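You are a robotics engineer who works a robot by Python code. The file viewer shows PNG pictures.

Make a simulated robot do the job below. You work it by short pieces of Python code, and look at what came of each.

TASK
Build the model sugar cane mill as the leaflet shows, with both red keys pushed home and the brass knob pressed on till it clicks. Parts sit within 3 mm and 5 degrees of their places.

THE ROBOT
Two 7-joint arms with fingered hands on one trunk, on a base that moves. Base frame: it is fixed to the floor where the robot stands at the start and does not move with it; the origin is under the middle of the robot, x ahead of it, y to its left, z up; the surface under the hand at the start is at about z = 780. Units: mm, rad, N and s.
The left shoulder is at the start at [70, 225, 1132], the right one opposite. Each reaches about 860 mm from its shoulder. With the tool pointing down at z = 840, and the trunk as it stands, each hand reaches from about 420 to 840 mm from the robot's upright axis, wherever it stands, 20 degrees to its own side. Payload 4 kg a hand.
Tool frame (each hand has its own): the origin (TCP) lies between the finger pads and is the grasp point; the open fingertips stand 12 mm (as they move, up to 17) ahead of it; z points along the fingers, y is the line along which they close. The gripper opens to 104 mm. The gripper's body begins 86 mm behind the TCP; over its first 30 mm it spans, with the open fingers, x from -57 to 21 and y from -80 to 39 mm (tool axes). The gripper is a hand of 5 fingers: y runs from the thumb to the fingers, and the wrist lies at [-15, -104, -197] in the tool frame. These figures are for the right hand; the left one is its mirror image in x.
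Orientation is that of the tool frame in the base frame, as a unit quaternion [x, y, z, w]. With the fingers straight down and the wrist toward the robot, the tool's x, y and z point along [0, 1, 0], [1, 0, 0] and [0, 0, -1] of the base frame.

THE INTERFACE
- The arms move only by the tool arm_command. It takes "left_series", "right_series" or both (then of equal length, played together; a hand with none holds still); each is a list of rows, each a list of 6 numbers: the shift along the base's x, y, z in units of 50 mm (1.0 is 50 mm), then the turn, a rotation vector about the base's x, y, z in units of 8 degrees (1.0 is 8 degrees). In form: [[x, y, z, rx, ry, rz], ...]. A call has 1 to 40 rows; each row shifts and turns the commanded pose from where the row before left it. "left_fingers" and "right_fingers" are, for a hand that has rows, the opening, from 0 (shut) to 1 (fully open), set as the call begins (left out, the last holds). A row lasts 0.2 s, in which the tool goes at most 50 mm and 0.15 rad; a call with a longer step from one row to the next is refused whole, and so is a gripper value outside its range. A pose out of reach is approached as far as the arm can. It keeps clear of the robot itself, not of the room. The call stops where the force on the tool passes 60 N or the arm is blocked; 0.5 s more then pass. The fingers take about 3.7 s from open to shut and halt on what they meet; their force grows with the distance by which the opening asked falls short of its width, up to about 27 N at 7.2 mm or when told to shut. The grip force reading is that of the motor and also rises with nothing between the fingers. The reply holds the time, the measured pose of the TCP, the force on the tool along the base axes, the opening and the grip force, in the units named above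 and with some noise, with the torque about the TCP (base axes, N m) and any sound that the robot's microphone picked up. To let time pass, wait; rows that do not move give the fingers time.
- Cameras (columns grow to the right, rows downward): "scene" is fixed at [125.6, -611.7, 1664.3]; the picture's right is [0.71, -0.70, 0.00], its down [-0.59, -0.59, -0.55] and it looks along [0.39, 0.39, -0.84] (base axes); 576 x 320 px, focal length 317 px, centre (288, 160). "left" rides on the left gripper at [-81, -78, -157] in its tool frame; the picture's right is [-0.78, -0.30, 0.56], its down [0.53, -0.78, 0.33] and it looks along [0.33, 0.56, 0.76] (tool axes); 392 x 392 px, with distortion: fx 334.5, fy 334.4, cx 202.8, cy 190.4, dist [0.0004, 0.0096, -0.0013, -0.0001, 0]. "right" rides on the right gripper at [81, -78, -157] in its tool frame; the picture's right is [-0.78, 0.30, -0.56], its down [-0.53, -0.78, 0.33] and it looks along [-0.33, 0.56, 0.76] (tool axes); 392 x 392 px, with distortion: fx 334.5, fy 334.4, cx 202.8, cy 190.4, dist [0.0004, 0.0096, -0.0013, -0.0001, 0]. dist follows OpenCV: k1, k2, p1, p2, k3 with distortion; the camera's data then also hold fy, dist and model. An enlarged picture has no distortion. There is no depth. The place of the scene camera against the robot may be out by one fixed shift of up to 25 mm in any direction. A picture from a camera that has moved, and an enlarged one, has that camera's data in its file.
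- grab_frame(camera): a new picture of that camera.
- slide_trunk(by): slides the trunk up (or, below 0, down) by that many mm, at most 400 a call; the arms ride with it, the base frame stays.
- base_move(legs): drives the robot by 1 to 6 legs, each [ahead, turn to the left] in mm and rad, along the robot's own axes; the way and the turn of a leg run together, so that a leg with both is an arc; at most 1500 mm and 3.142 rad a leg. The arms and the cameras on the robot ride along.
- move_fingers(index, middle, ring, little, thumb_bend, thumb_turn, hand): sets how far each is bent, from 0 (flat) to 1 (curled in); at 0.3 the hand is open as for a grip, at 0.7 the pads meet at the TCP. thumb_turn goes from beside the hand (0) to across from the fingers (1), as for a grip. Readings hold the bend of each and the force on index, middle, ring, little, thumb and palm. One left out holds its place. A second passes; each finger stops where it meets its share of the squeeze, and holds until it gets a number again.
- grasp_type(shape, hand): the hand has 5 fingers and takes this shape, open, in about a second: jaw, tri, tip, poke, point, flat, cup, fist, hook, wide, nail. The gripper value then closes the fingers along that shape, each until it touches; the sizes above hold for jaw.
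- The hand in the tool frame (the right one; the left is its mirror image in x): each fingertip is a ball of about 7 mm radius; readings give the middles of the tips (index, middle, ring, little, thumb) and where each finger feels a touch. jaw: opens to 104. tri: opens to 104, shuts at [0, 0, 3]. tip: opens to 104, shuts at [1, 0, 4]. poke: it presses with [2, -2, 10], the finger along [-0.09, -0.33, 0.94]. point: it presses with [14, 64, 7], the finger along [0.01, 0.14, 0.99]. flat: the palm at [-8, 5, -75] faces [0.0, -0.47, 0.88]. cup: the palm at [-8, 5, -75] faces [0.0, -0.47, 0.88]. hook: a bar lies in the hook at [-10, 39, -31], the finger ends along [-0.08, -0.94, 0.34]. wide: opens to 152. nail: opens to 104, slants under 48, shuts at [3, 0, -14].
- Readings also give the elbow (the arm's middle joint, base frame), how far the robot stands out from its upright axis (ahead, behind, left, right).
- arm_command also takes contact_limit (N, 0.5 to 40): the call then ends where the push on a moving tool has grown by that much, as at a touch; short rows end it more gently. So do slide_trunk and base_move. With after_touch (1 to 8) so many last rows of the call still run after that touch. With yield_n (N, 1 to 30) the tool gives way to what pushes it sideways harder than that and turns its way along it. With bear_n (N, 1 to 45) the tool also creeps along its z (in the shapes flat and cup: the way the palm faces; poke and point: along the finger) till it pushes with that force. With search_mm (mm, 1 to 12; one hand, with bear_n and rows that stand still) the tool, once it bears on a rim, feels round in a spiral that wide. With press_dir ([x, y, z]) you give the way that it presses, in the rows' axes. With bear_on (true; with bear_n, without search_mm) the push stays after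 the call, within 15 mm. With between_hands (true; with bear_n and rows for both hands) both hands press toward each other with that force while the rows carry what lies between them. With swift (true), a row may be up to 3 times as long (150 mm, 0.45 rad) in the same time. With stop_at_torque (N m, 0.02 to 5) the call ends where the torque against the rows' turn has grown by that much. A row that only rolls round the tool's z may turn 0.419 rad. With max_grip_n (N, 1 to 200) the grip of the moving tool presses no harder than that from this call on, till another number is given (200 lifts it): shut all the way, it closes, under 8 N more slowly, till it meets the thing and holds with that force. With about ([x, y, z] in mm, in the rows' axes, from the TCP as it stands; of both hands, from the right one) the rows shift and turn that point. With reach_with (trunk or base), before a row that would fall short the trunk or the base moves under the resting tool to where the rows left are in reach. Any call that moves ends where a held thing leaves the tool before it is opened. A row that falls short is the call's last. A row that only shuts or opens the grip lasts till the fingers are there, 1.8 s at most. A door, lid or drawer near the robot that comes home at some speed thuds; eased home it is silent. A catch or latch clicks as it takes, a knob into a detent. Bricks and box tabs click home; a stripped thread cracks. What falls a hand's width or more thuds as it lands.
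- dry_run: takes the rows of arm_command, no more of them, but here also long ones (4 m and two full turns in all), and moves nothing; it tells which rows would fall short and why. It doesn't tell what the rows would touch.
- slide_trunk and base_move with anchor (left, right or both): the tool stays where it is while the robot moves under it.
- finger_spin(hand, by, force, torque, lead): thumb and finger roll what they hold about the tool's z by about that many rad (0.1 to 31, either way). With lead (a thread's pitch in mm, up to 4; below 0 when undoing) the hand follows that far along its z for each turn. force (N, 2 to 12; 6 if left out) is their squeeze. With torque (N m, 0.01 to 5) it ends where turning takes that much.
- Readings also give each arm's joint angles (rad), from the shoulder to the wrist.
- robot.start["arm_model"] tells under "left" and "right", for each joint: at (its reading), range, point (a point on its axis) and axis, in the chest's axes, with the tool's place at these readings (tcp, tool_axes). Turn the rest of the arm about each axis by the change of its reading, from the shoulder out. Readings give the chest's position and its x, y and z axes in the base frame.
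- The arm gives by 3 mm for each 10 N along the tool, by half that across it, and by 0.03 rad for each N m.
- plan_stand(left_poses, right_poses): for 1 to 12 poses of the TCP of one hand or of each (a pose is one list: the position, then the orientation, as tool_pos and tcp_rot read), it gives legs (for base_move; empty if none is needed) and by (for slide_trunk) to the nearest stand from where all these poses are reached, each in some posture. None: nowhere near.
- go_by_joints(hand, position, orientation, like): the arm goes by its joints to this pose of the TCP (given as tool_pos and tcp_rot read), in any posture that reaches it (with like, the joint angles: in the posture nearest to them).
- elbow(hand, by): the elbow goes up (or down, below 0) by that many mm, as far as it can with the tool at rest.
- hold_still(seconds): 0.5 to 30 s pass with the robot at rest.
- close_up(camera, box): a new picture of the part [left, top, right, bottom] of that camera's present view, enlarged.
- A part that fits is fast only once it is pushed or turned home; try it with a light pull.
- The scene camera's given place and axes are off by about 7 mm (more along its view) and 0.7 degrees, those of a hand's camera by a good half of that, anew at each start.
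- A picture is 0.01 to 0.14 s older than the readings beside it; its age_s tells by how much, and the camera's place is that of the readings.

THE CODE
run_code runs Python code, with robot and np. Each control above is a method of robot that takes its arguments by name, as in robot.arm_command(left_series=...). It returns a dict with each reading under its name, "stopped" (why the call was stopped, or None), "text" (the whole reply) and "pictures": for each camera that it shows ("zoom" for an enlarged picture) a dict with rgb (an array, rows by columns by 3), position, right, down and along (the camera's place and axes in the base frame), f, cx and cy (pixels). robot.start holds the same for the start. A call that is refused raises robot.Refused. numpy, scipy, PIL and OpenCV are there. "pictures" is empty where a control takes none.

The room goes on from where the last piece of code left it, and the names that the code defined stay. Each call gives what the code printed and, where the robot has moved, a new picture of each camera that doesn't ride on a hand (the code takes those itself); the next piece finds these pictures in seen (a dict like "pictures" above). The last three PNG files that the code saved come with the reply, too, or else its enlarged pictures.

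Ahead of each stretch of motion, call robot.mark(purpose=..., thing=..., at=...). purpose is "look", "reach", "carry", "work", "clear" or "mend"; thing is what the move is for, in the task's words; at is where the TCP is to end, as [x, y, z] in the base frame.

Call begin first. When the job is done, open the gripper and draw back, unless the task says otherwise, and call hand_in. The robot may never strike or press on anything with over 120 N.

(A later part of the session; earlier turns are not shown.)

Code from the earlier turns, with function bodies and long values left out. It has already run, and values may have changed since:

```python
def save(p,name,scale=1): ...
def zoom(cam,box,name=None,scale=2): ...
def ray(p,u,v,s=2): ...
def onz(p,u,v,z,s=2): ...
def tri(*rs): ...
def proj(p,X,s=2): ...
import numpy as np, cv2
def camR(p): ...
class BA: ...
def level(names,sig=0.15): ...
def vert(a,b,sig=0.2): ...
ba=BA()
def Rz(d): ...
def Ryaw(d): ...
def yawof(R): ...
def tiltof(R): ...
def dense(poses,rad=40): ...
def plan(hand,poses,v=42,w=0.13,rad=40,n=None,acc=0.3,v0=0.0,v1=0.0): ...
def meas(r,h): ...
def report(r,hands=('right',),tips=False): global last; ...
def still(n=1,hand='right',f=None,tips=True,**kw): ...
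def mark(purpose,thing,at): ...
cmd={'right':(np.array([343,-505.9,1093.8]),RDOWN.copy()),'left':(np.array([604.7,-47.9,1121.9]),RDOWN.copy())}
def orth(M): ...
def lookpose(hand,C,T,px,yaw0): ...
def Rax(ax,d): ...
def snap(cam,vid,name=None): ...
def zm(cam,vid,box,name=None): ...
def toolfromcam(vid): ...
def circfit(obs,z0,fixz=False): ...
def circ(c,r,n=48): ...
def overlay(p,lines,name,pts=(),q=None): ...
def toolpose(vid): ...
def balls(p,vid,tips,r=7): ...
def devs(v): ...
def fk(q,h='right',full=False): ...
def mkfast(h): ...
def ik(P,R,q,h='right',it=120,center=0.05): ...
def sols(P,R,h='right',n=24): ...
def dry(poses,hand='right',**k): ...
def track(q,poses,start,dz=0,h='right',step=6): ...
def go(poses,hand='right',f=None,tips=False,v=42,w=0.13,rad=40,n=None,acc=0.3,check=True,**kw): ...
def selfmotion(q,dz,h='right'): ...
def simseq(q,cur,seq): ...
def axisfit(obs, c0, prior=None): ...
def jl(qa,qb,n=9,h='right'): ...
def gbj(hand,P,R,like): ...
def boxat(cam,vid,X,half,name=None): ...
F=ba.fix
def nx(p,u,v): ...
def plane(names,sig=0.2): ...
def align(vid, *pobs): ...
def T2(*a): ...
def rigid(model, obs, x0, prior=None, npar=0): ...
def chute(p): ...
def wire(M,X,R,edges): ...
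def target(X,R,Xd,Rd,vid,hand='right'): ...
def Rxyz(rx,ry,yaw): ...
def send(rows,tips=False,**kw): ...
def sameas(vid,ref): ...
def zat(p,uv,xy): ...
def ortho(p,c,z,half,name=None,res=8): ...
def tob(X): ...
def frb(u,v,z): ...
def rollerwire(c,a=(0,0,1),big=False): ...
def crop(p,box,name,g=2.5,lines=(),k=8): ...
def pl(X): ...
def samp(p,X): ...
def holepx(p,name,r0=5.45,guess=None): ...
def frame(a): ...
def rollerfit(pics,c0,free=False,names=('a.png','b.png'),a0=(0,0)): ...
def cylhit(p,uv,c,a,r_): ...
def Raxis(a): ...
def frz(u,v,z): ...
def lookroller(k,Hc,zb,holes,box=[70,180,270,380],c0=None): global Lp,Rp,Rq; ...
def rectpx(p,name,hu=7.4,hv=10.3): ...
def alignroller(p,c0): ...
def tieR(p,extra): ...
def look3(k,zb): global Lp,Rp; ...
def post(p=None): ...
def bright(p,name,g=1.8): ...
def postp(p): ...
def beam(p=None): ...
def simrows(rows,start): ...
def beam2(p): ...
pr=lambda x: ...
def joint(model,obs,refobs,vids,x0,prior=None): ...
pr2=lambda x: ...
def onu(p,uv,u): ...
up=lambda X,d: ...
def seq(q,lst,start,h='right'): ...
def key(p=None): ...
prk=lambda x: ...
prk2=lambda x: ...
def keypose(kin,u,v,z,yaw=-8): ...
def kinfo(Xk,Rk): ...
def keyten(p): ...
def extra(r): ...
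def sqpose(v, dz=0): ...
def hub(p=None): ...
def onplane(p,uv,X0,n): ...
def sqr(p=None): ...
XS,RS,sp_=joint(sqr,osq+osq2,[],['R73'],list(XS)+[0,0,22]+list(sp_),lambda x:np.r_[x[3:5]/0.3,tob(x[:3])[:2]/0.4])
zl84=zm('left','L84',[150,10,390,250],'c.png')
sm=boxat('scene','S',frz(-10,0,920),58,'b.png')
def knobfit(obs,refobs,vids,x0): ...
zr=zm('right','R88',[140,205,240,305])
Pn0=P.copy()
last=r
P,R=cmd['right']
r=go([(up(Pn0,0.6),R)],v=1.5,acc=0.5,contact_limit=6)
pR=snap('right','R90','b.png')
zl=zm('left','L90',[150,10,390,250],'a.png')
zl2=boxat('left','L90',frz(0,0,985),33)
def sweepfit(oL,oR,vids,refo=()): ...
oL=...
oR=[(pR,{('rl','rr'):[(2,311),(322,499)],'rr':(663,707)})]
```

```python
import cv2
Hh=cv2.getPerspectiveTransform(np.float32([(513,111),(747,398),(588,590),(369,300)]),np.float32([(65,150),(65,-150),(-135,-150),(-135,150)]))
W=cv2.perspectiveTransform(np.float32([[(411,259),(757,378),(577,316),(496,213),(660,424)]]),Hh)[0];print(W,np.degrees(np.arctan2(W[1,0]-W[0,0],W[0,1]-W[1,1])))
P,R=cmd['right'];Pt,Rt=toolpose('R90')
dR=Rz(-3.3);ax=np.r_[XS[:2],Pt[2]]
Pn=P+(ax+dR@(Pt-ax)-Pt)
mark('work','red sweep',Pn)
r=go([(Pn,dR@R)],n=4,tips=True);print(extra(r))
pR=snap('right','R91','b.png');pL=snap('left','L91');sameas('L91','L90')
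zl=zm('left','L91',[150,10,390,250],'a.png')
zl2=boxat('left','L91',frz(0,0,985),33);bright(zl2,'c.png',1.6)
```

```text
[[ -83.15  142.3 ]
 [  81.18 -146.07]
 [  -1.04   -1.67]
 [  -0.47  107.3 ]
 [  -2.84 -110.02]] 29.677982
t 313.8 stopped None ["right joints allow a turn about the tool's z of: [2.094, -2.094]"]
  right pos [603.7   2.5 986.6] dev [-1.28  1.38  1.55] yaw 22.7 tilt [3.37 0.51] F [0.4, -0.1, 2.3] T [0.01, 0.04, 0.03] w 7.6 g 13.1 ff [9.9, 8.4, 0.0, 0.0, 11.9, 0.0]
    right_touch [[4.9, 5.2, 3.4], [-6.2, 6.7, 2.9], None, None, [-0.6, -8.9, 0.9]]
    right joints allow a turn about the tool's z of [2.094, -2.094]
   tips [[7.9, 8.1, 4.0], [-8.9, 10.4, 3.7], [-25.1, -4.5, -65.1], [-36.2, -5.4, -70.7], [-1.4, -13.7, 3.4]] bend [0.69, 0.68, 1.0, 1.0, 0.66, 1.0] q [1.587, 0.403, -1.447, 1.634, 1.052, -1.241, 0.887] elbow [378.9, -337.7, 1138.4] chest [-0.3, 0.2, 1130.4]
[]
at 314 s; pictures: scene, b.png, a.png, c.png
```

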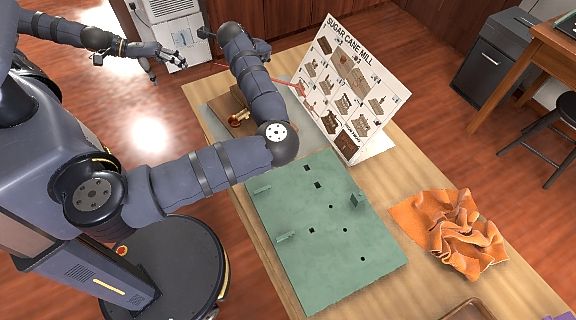

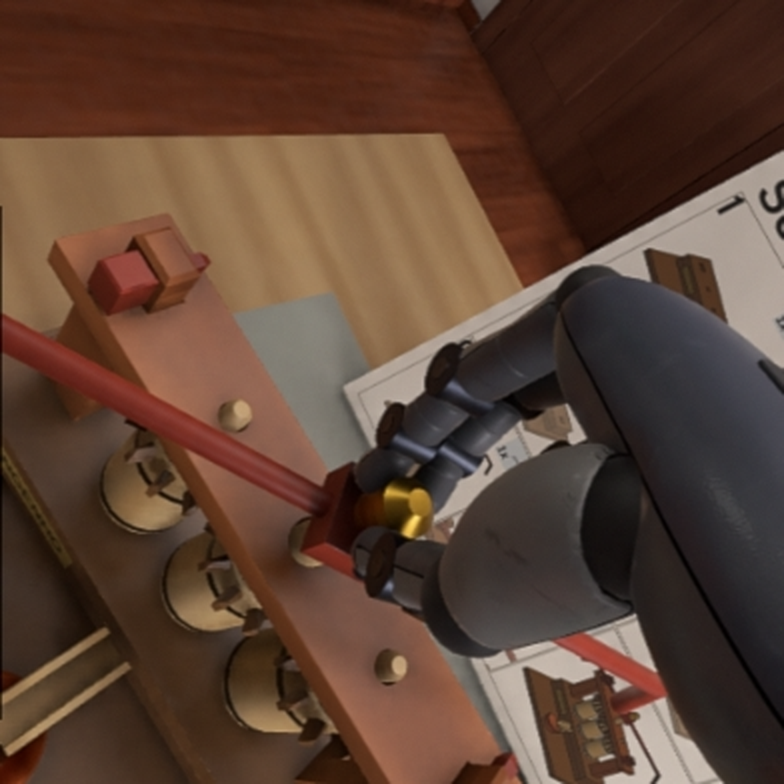

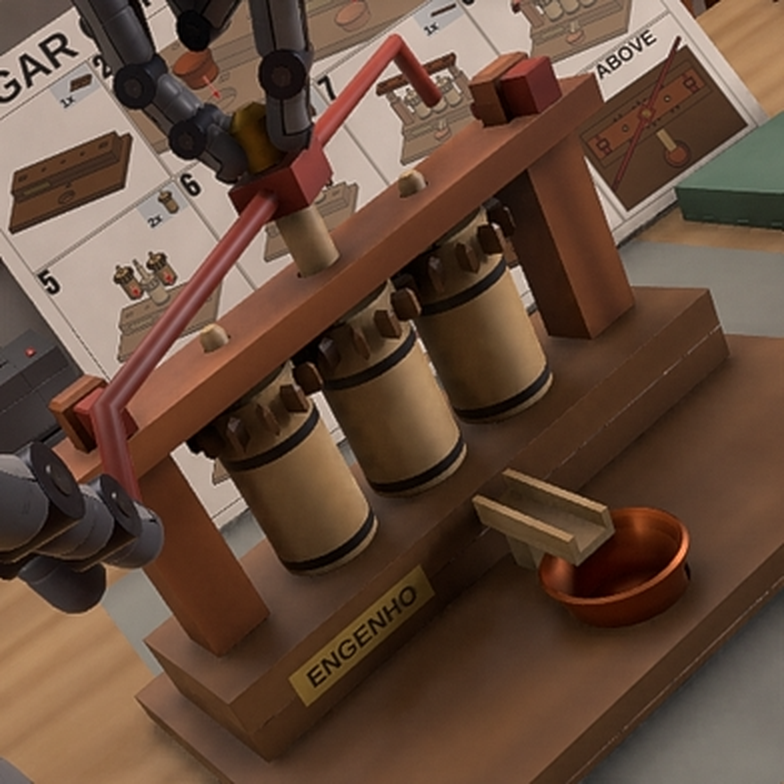

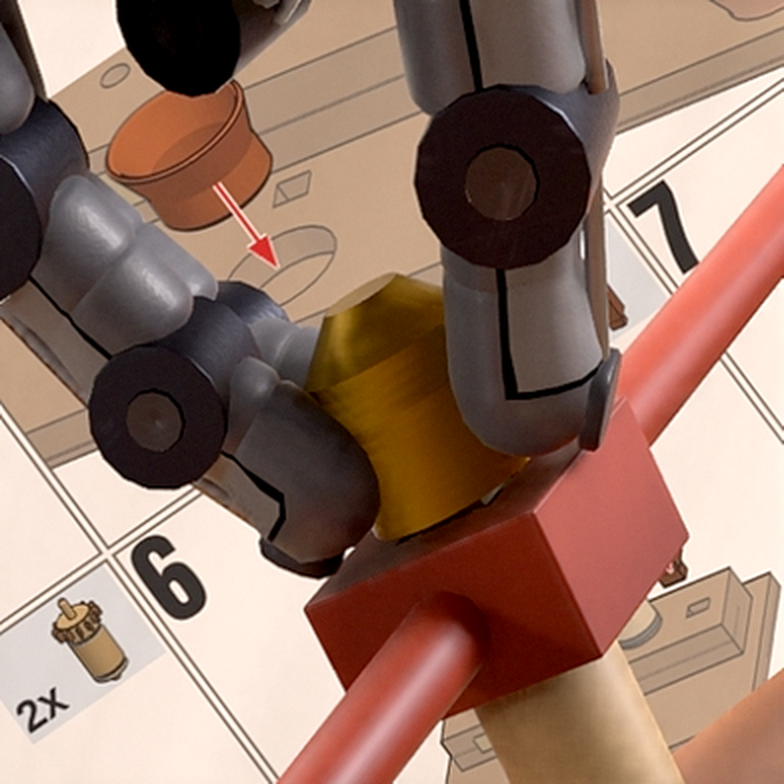

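```python
P,R=cmd['right']
r=go([(up(P,2.2)+np.array([0.6,0.3,0]),R)],n=3,tips=True);print(extra(r))
pR=snap('right','R92','b.png');pL=snap('left','L92');sameas('L92','L90')
zl=zm('left','L92',[150,10,390,250],'a.png')
zl2=boxat('left','L92',frz(0,0,985),33);bright(zl2,'c.png',1.6)
```

```text
t 315.2 stopped None ["right joints allow a turn about the tool's z of: [2.094, -2.094]"]
  right pos [604.1   3.6 988.7] dev [-1.48  2.18  1.45] yaw 22.7 tilt [3.3  0.41] F [-1.0, -0.5, -1.9] T [-0.03, 0.0, 0.0] w 7.7 g 13.2 ff [10.4, 7.7, 0.1, 0.0, 11.7, 0.0]
    right_touch [[4.6, 5.3, 2.7], [-5.8, 7.2, 3.2], None, None, [-0.1, -8.7, 2.6]]
    right joints allow a turn about the tool's z of [2.094, -2.094]
   tips [[8.4, 8.7, 3.7], [-9.7, 10.4, 2.5], [-25.1, -4.5, -65.1], [-36.2, -5.4, -70.7], [-0.3, -14.1, 3.5]] bend [0.69, 0.68, 1.0, 1.0, 0.66, 1.0] q [1.59, 0.4, -1.445, 1.628, 1.056, -1.244, 0.883] elbow [378.0, -335.5, 1137.6] chest [0.1, 0.2, 1130.4]
[]
at 315 s; pictures: scene, b.png, a.png, c.png
```

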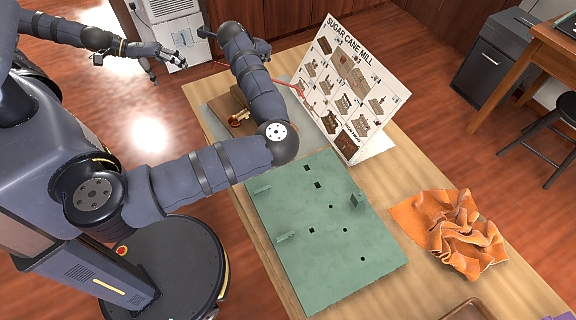

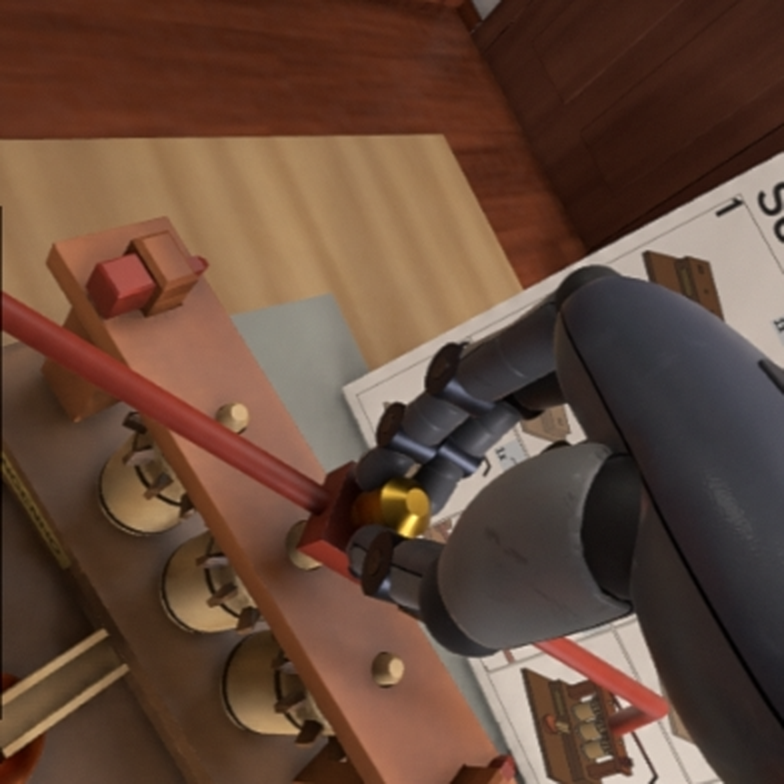

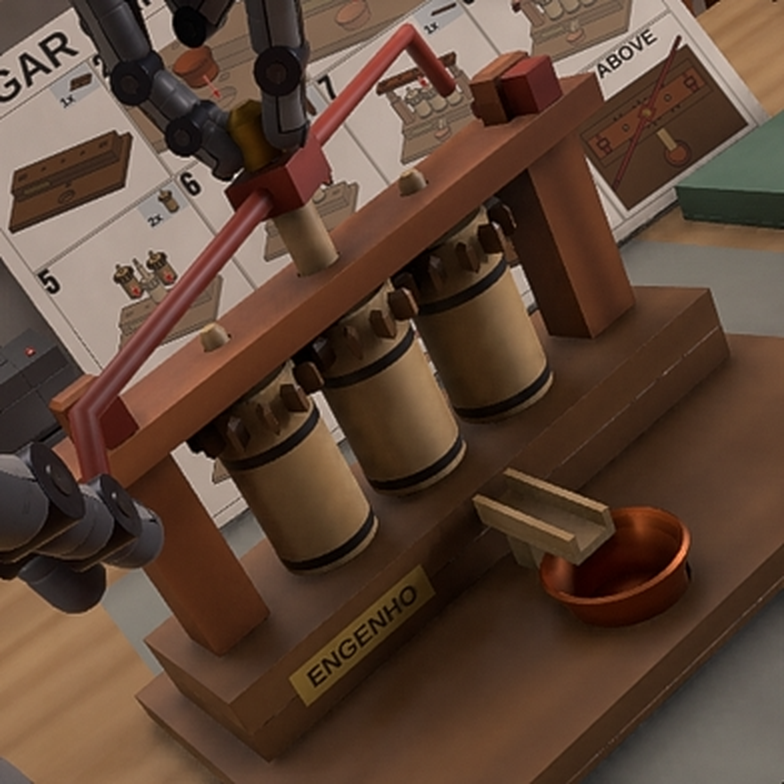

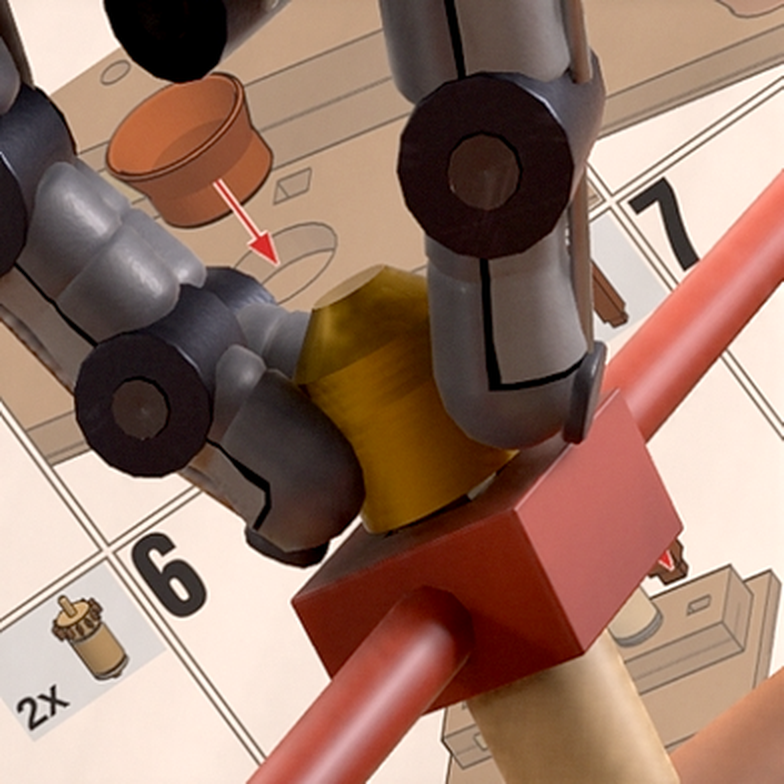

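```python
P,R=cmd['right']
r=go([(up(P,-2.4),R)],n=3,contact_limit=6);print(extra(r))
mark('clear','brass knob',[430,-300,1010])
r=still(1,f=40);print(extra(r))
pR=snap('right','R93','b.png');pL=snap('left','L93');sameas('L93','L90')
zl=zm('left','L93',[150,10,390,250],'a.png')
```

```text
t 316.3 stopped None ["right joints allow a turn about the tool's z of: [2.094, -1.92]"]
  right pos [604.5   4.4 986.5] dev [-1.08  2.98  1.65] yaw 22.7 tilt [3.37 0.51] F [0.7, 0.6, 2.0] T [0.03, 0.02, -0.02] w 7.7 g 12.9 ff [10.7, 7.9, 0.0, 0.0, 11.8, 0.0]
    right_touch [[5.2, 5.6, 2.9], [-6.5, 7.4, 2.8], None, None, [0.4, -9.1, 3.0]]
    right joints allow a turn about the tool's z of [2.094, -1.92]
[]
t 317.9 stopped None ["right joints allow a turn about the tool's z of: [2.094, -1.92]"]
  right pos [605.4   2.1 987.2] dev [-0.18  0.68  2.35] yaw 22.7 tilt [3.37 0.51] F [0.1, 0.1, -1.0] T [0.01, 0.0, 0.0] w 39.1 g 0.0 ff [0.0, 0.1, 0.0, 0.0, 0.0, 0.0]
    right_mean force [0.15, -0.3, 0.6]
    right joints allow a turn about the tool's z of [2.094, -1.92]
   tips [[9.3, 27.1, 3.5], [-8.1, 27.7, 4.0], [-24.6, -7.1, -56.1], [-36.5, -6.6, -62.6], [-1.0, -30.3, 2.5]] bend [0.54, 0.55, 0.96, 0.97, 0.55, 1.0] q [1.585, 0.403, -1.445, 1.632, 1.051, -1.241, 0.887] elbow [379.6, -333.3, 1137.2] chest [-0.0, 0.2, 1130.4]
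[]
at 318 s; pictures: scene, b.png, a.png
```

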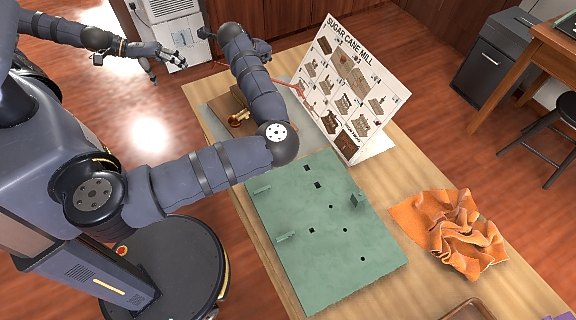

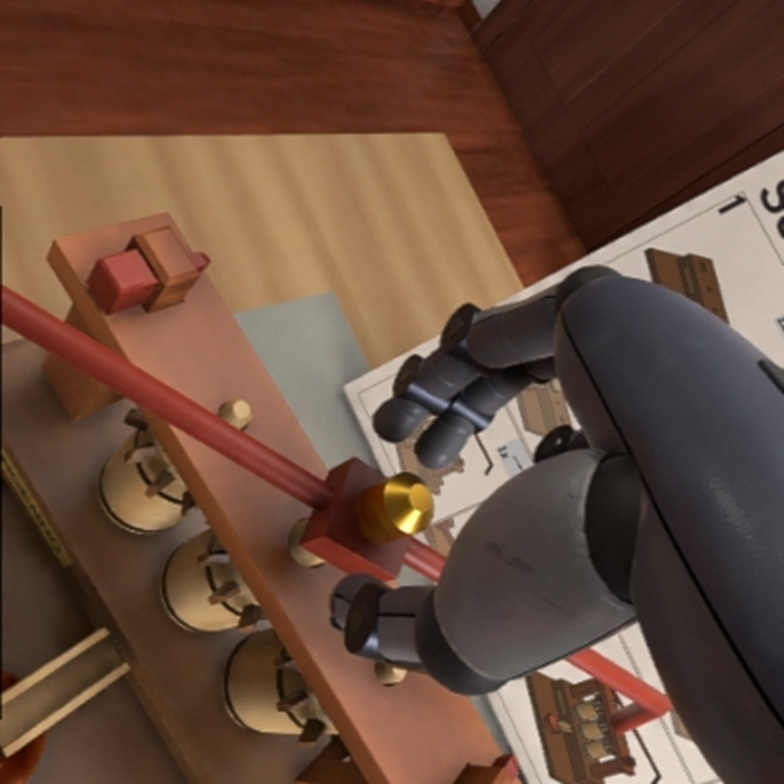

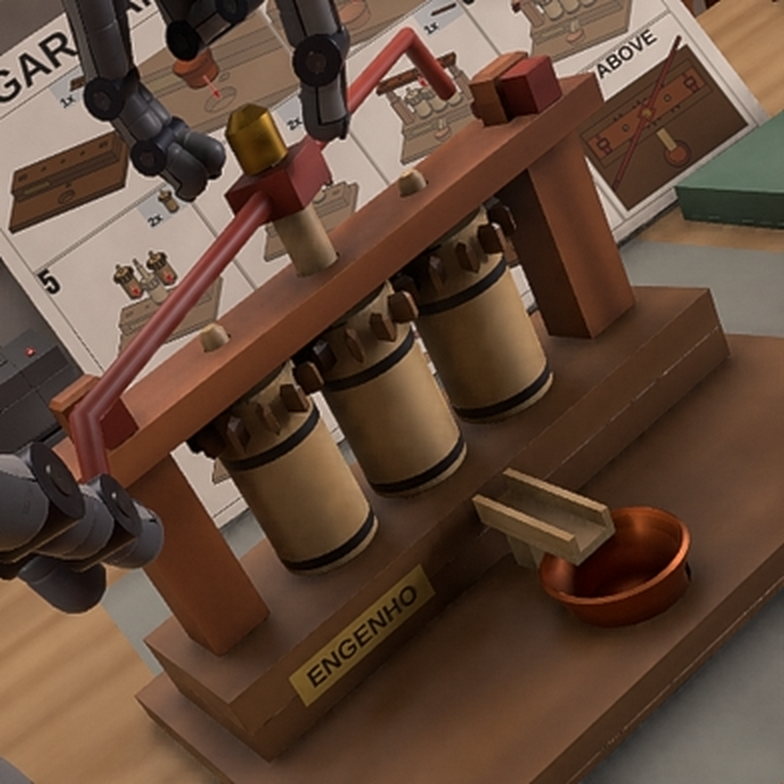

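```python
zl2=boxat('left','L93',frz(0,0,975),33);bright(zl2,'c.png',1.5)
zrk=zm('right','R93',[20,95,120,195]);bright(zrk,'b.png',1.4)
P,R=cmd['right']
poses=[(up(P,32),R),(np.array([545,-100,1020.]),Ryaw(18)),(np.array([420,-430,985.]),Ryaw(5))]
print(track(last['right_joint angles'],poses,cmd['right']))
rowsR=plan('right',poses,v=38,rad=12)
Pl,Rl=cmd['left']
rowsL=plan('left',[(Pl+np.array([5,90,0]),Rl)],n=len(rowsR))
d=robot.dry_run(left_series=rowsL,right_series=rowsR);print(len(rowsR),len(rowsL),d['text'][:400])
if 'every row is in reach' in d['text'] and len(rowsR)==len(rowsL):
    mark('clear','sugar cane mill',[420,-430,985])
    r=send({'right':rowsR,'left':rowsL},right_fingers=1.0);print(extra(r))
    sm=boxat('scene','S',frz(-20,0,895),62,'a.png')
```

```text
(array([ 1.53,  1.76, -1.36,  2.15,  1.47, -1.09,  0.34]), np.float64(0.3), np.float64(0.005), array([  26., -552., 1138.]))
17 17 every row is in reach
left fingertips at the last pose, as now bent (base frame): [[464.0, 270.0, 970.0], [474.0, 283.0, 967.0], [418.0, 351.0, 985.0], [422.0, 364.0, 989.0], [379.0, 334.0, 916.0]]
right fingertips at the last pose, as now bent (base frame): [[445.0, -417.0, 982.0], [447.0, -434.0, 982.0], [414.0, -453.0, 1042.0], [415.0, -465.0, 1049.0], [390.0, -431.0, 983.0]]
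t 321.9 stopped None ["left joints allow a turn about the tool's z of: [4.712, -0.175]", "right joints allow a turn about the tool's z of: [1.396, -3.316]"]
  right pos [ 417.9 -428.3  986.5] dev [-2.1  1.7  1.5] yaw 4.9 tilt [ 0.01 -0.32] F [0.2, -0.1, 0.0] T [-0.02, 0.0, -0.01] w 103.8 g 0.2 ff [0.0, 0.0, 0.1, 0.0, 0.0, 0.0]
    right joints allow a turn about the tool's z of [1.396, -3.316]
  left pos [425.3 306.9 944.1] dev [ 2.11 -0.06 -1.88] yaw -32.1 tilt [ 16.33 -22.5 ] F [-0.3, -0.1, 1.3] T [-0.03, 0.0, -0.05] w 102.1 g 0.1 ff [0.0, 0.0, 0.0, 0.1, 0.0, 0.1]
    left joints allow a turn about the tool's z of [4.712, -0.175]
["left joints allow a turn about the tool's z of: [4.712, -0.175]"]
at 322 s; pictures: scene, c.png, b.png, a.png
```

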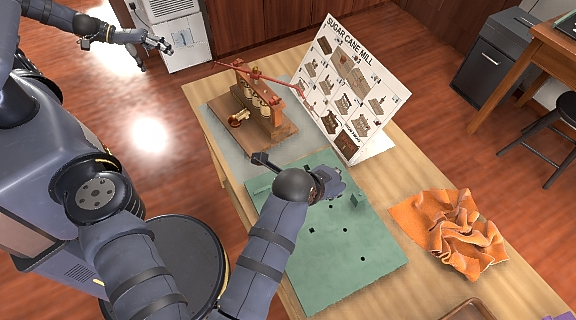

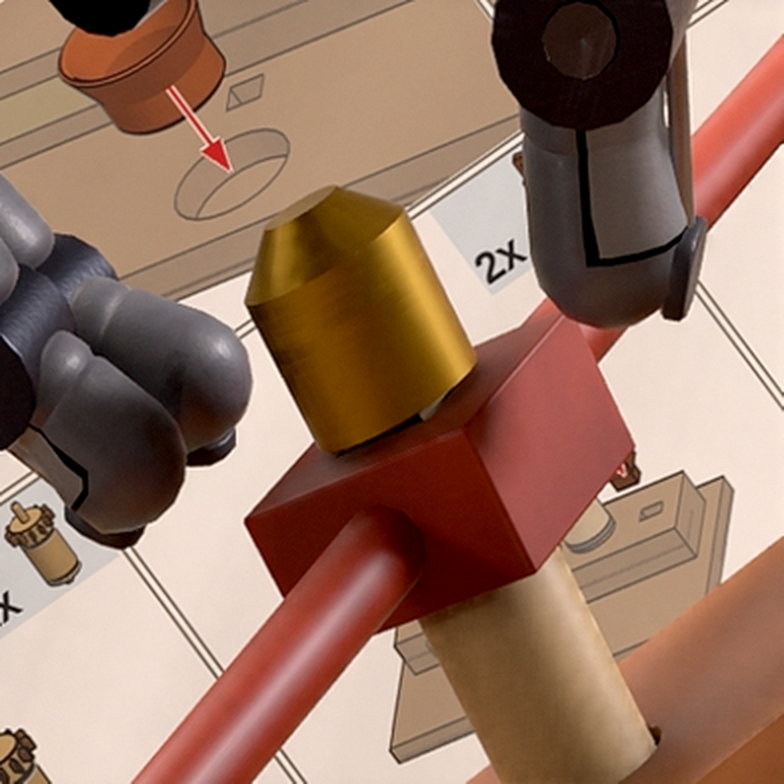

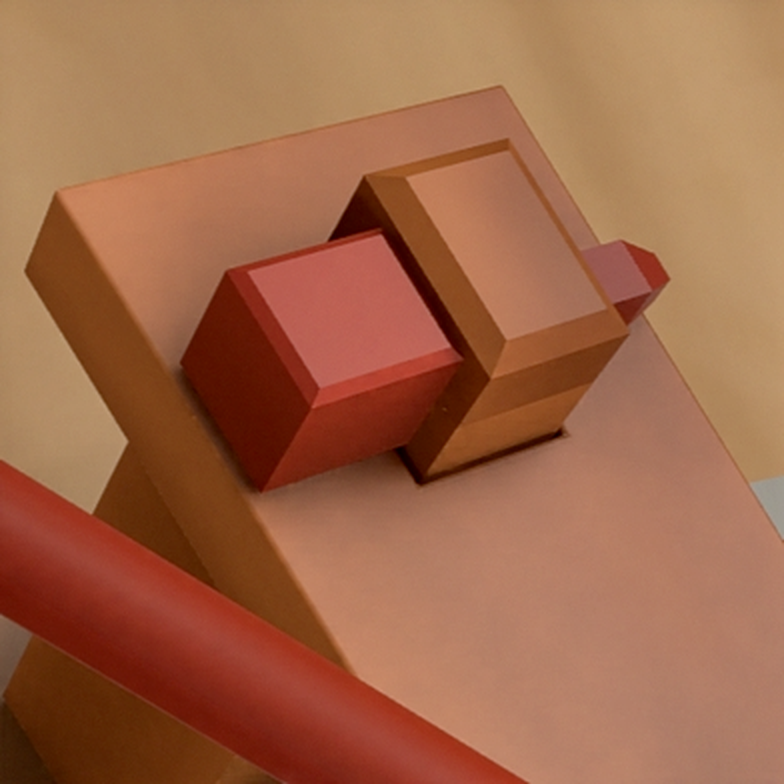

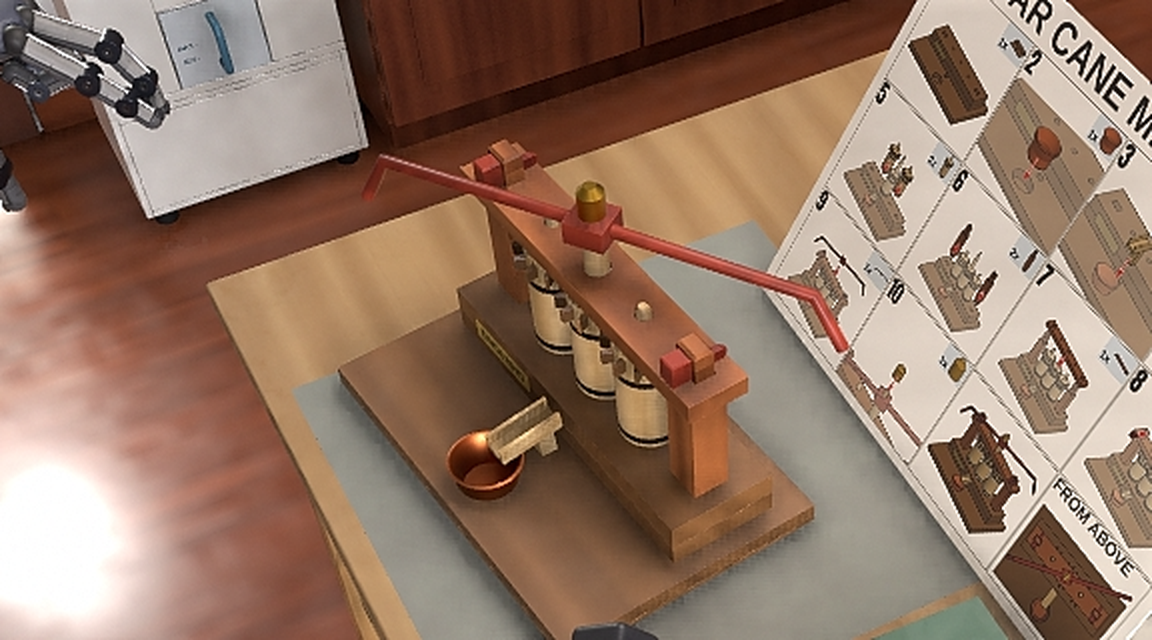

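```python
qs=F(sm);A=np.array(onz(qs,384,161,963.3));B=np.array(onz(qs,815,297,963.3));print('sweep to beam',np.degrees(np.arctan2(-(A-B)[0],(A-B)[1]))+8,tob((A+B)/2))
pL=snap('left','L94')
zl=boxat('left','L94',frz(-20,0,890),115,'a.png')
k2=boxat('scene','S',frz(-5,-108,935),14,'b.png')
kb=boxat('scene','S',frz(-40,0,840),40)
overlay(kb,[],'c.png',pts=[ba.pts[k] for k in ba.pts if k.startswith(('blk','pl_'))])
```

```text
sweep to beam 29.913220955650434 [ -1.12  -1.29 134.53]
at 322 s; pictures: a.png, b.png, c.png
```

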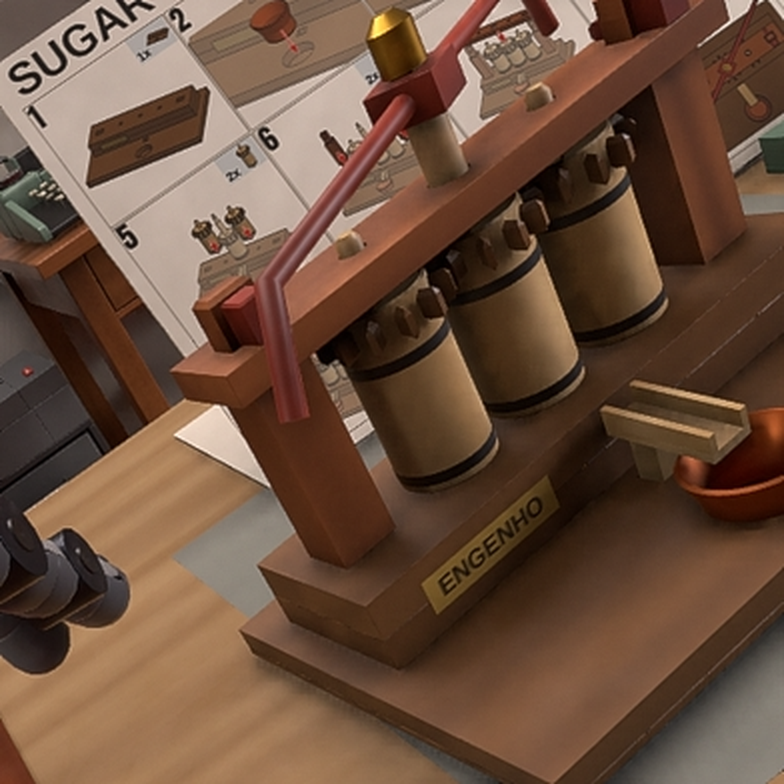

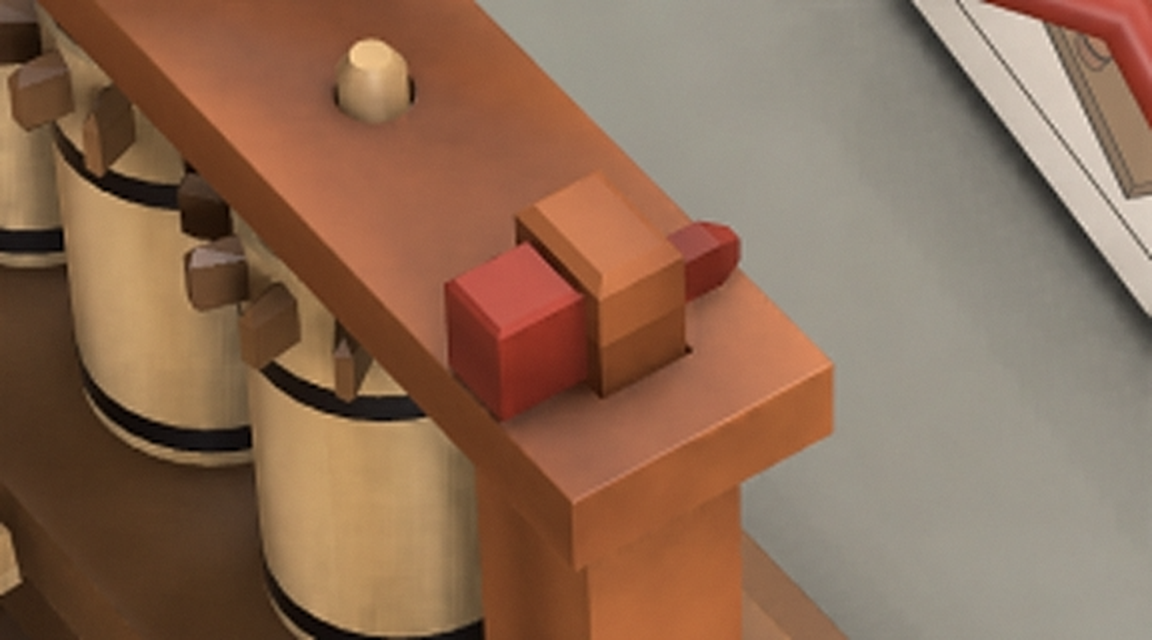

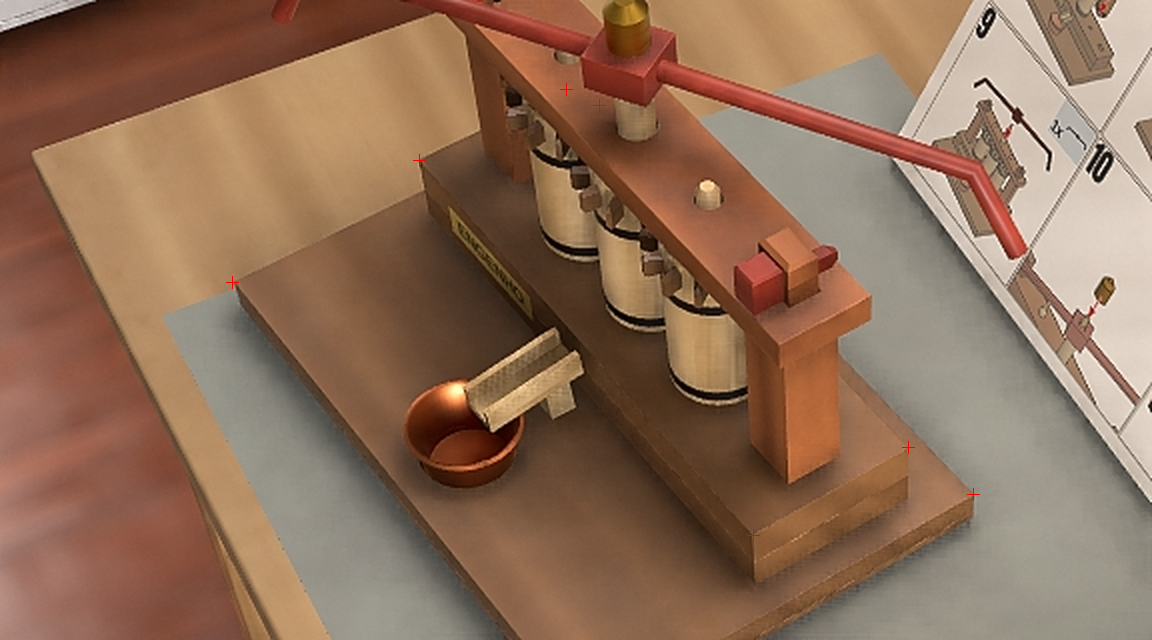

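Request:
hand_in()

```text
Handed in.
```

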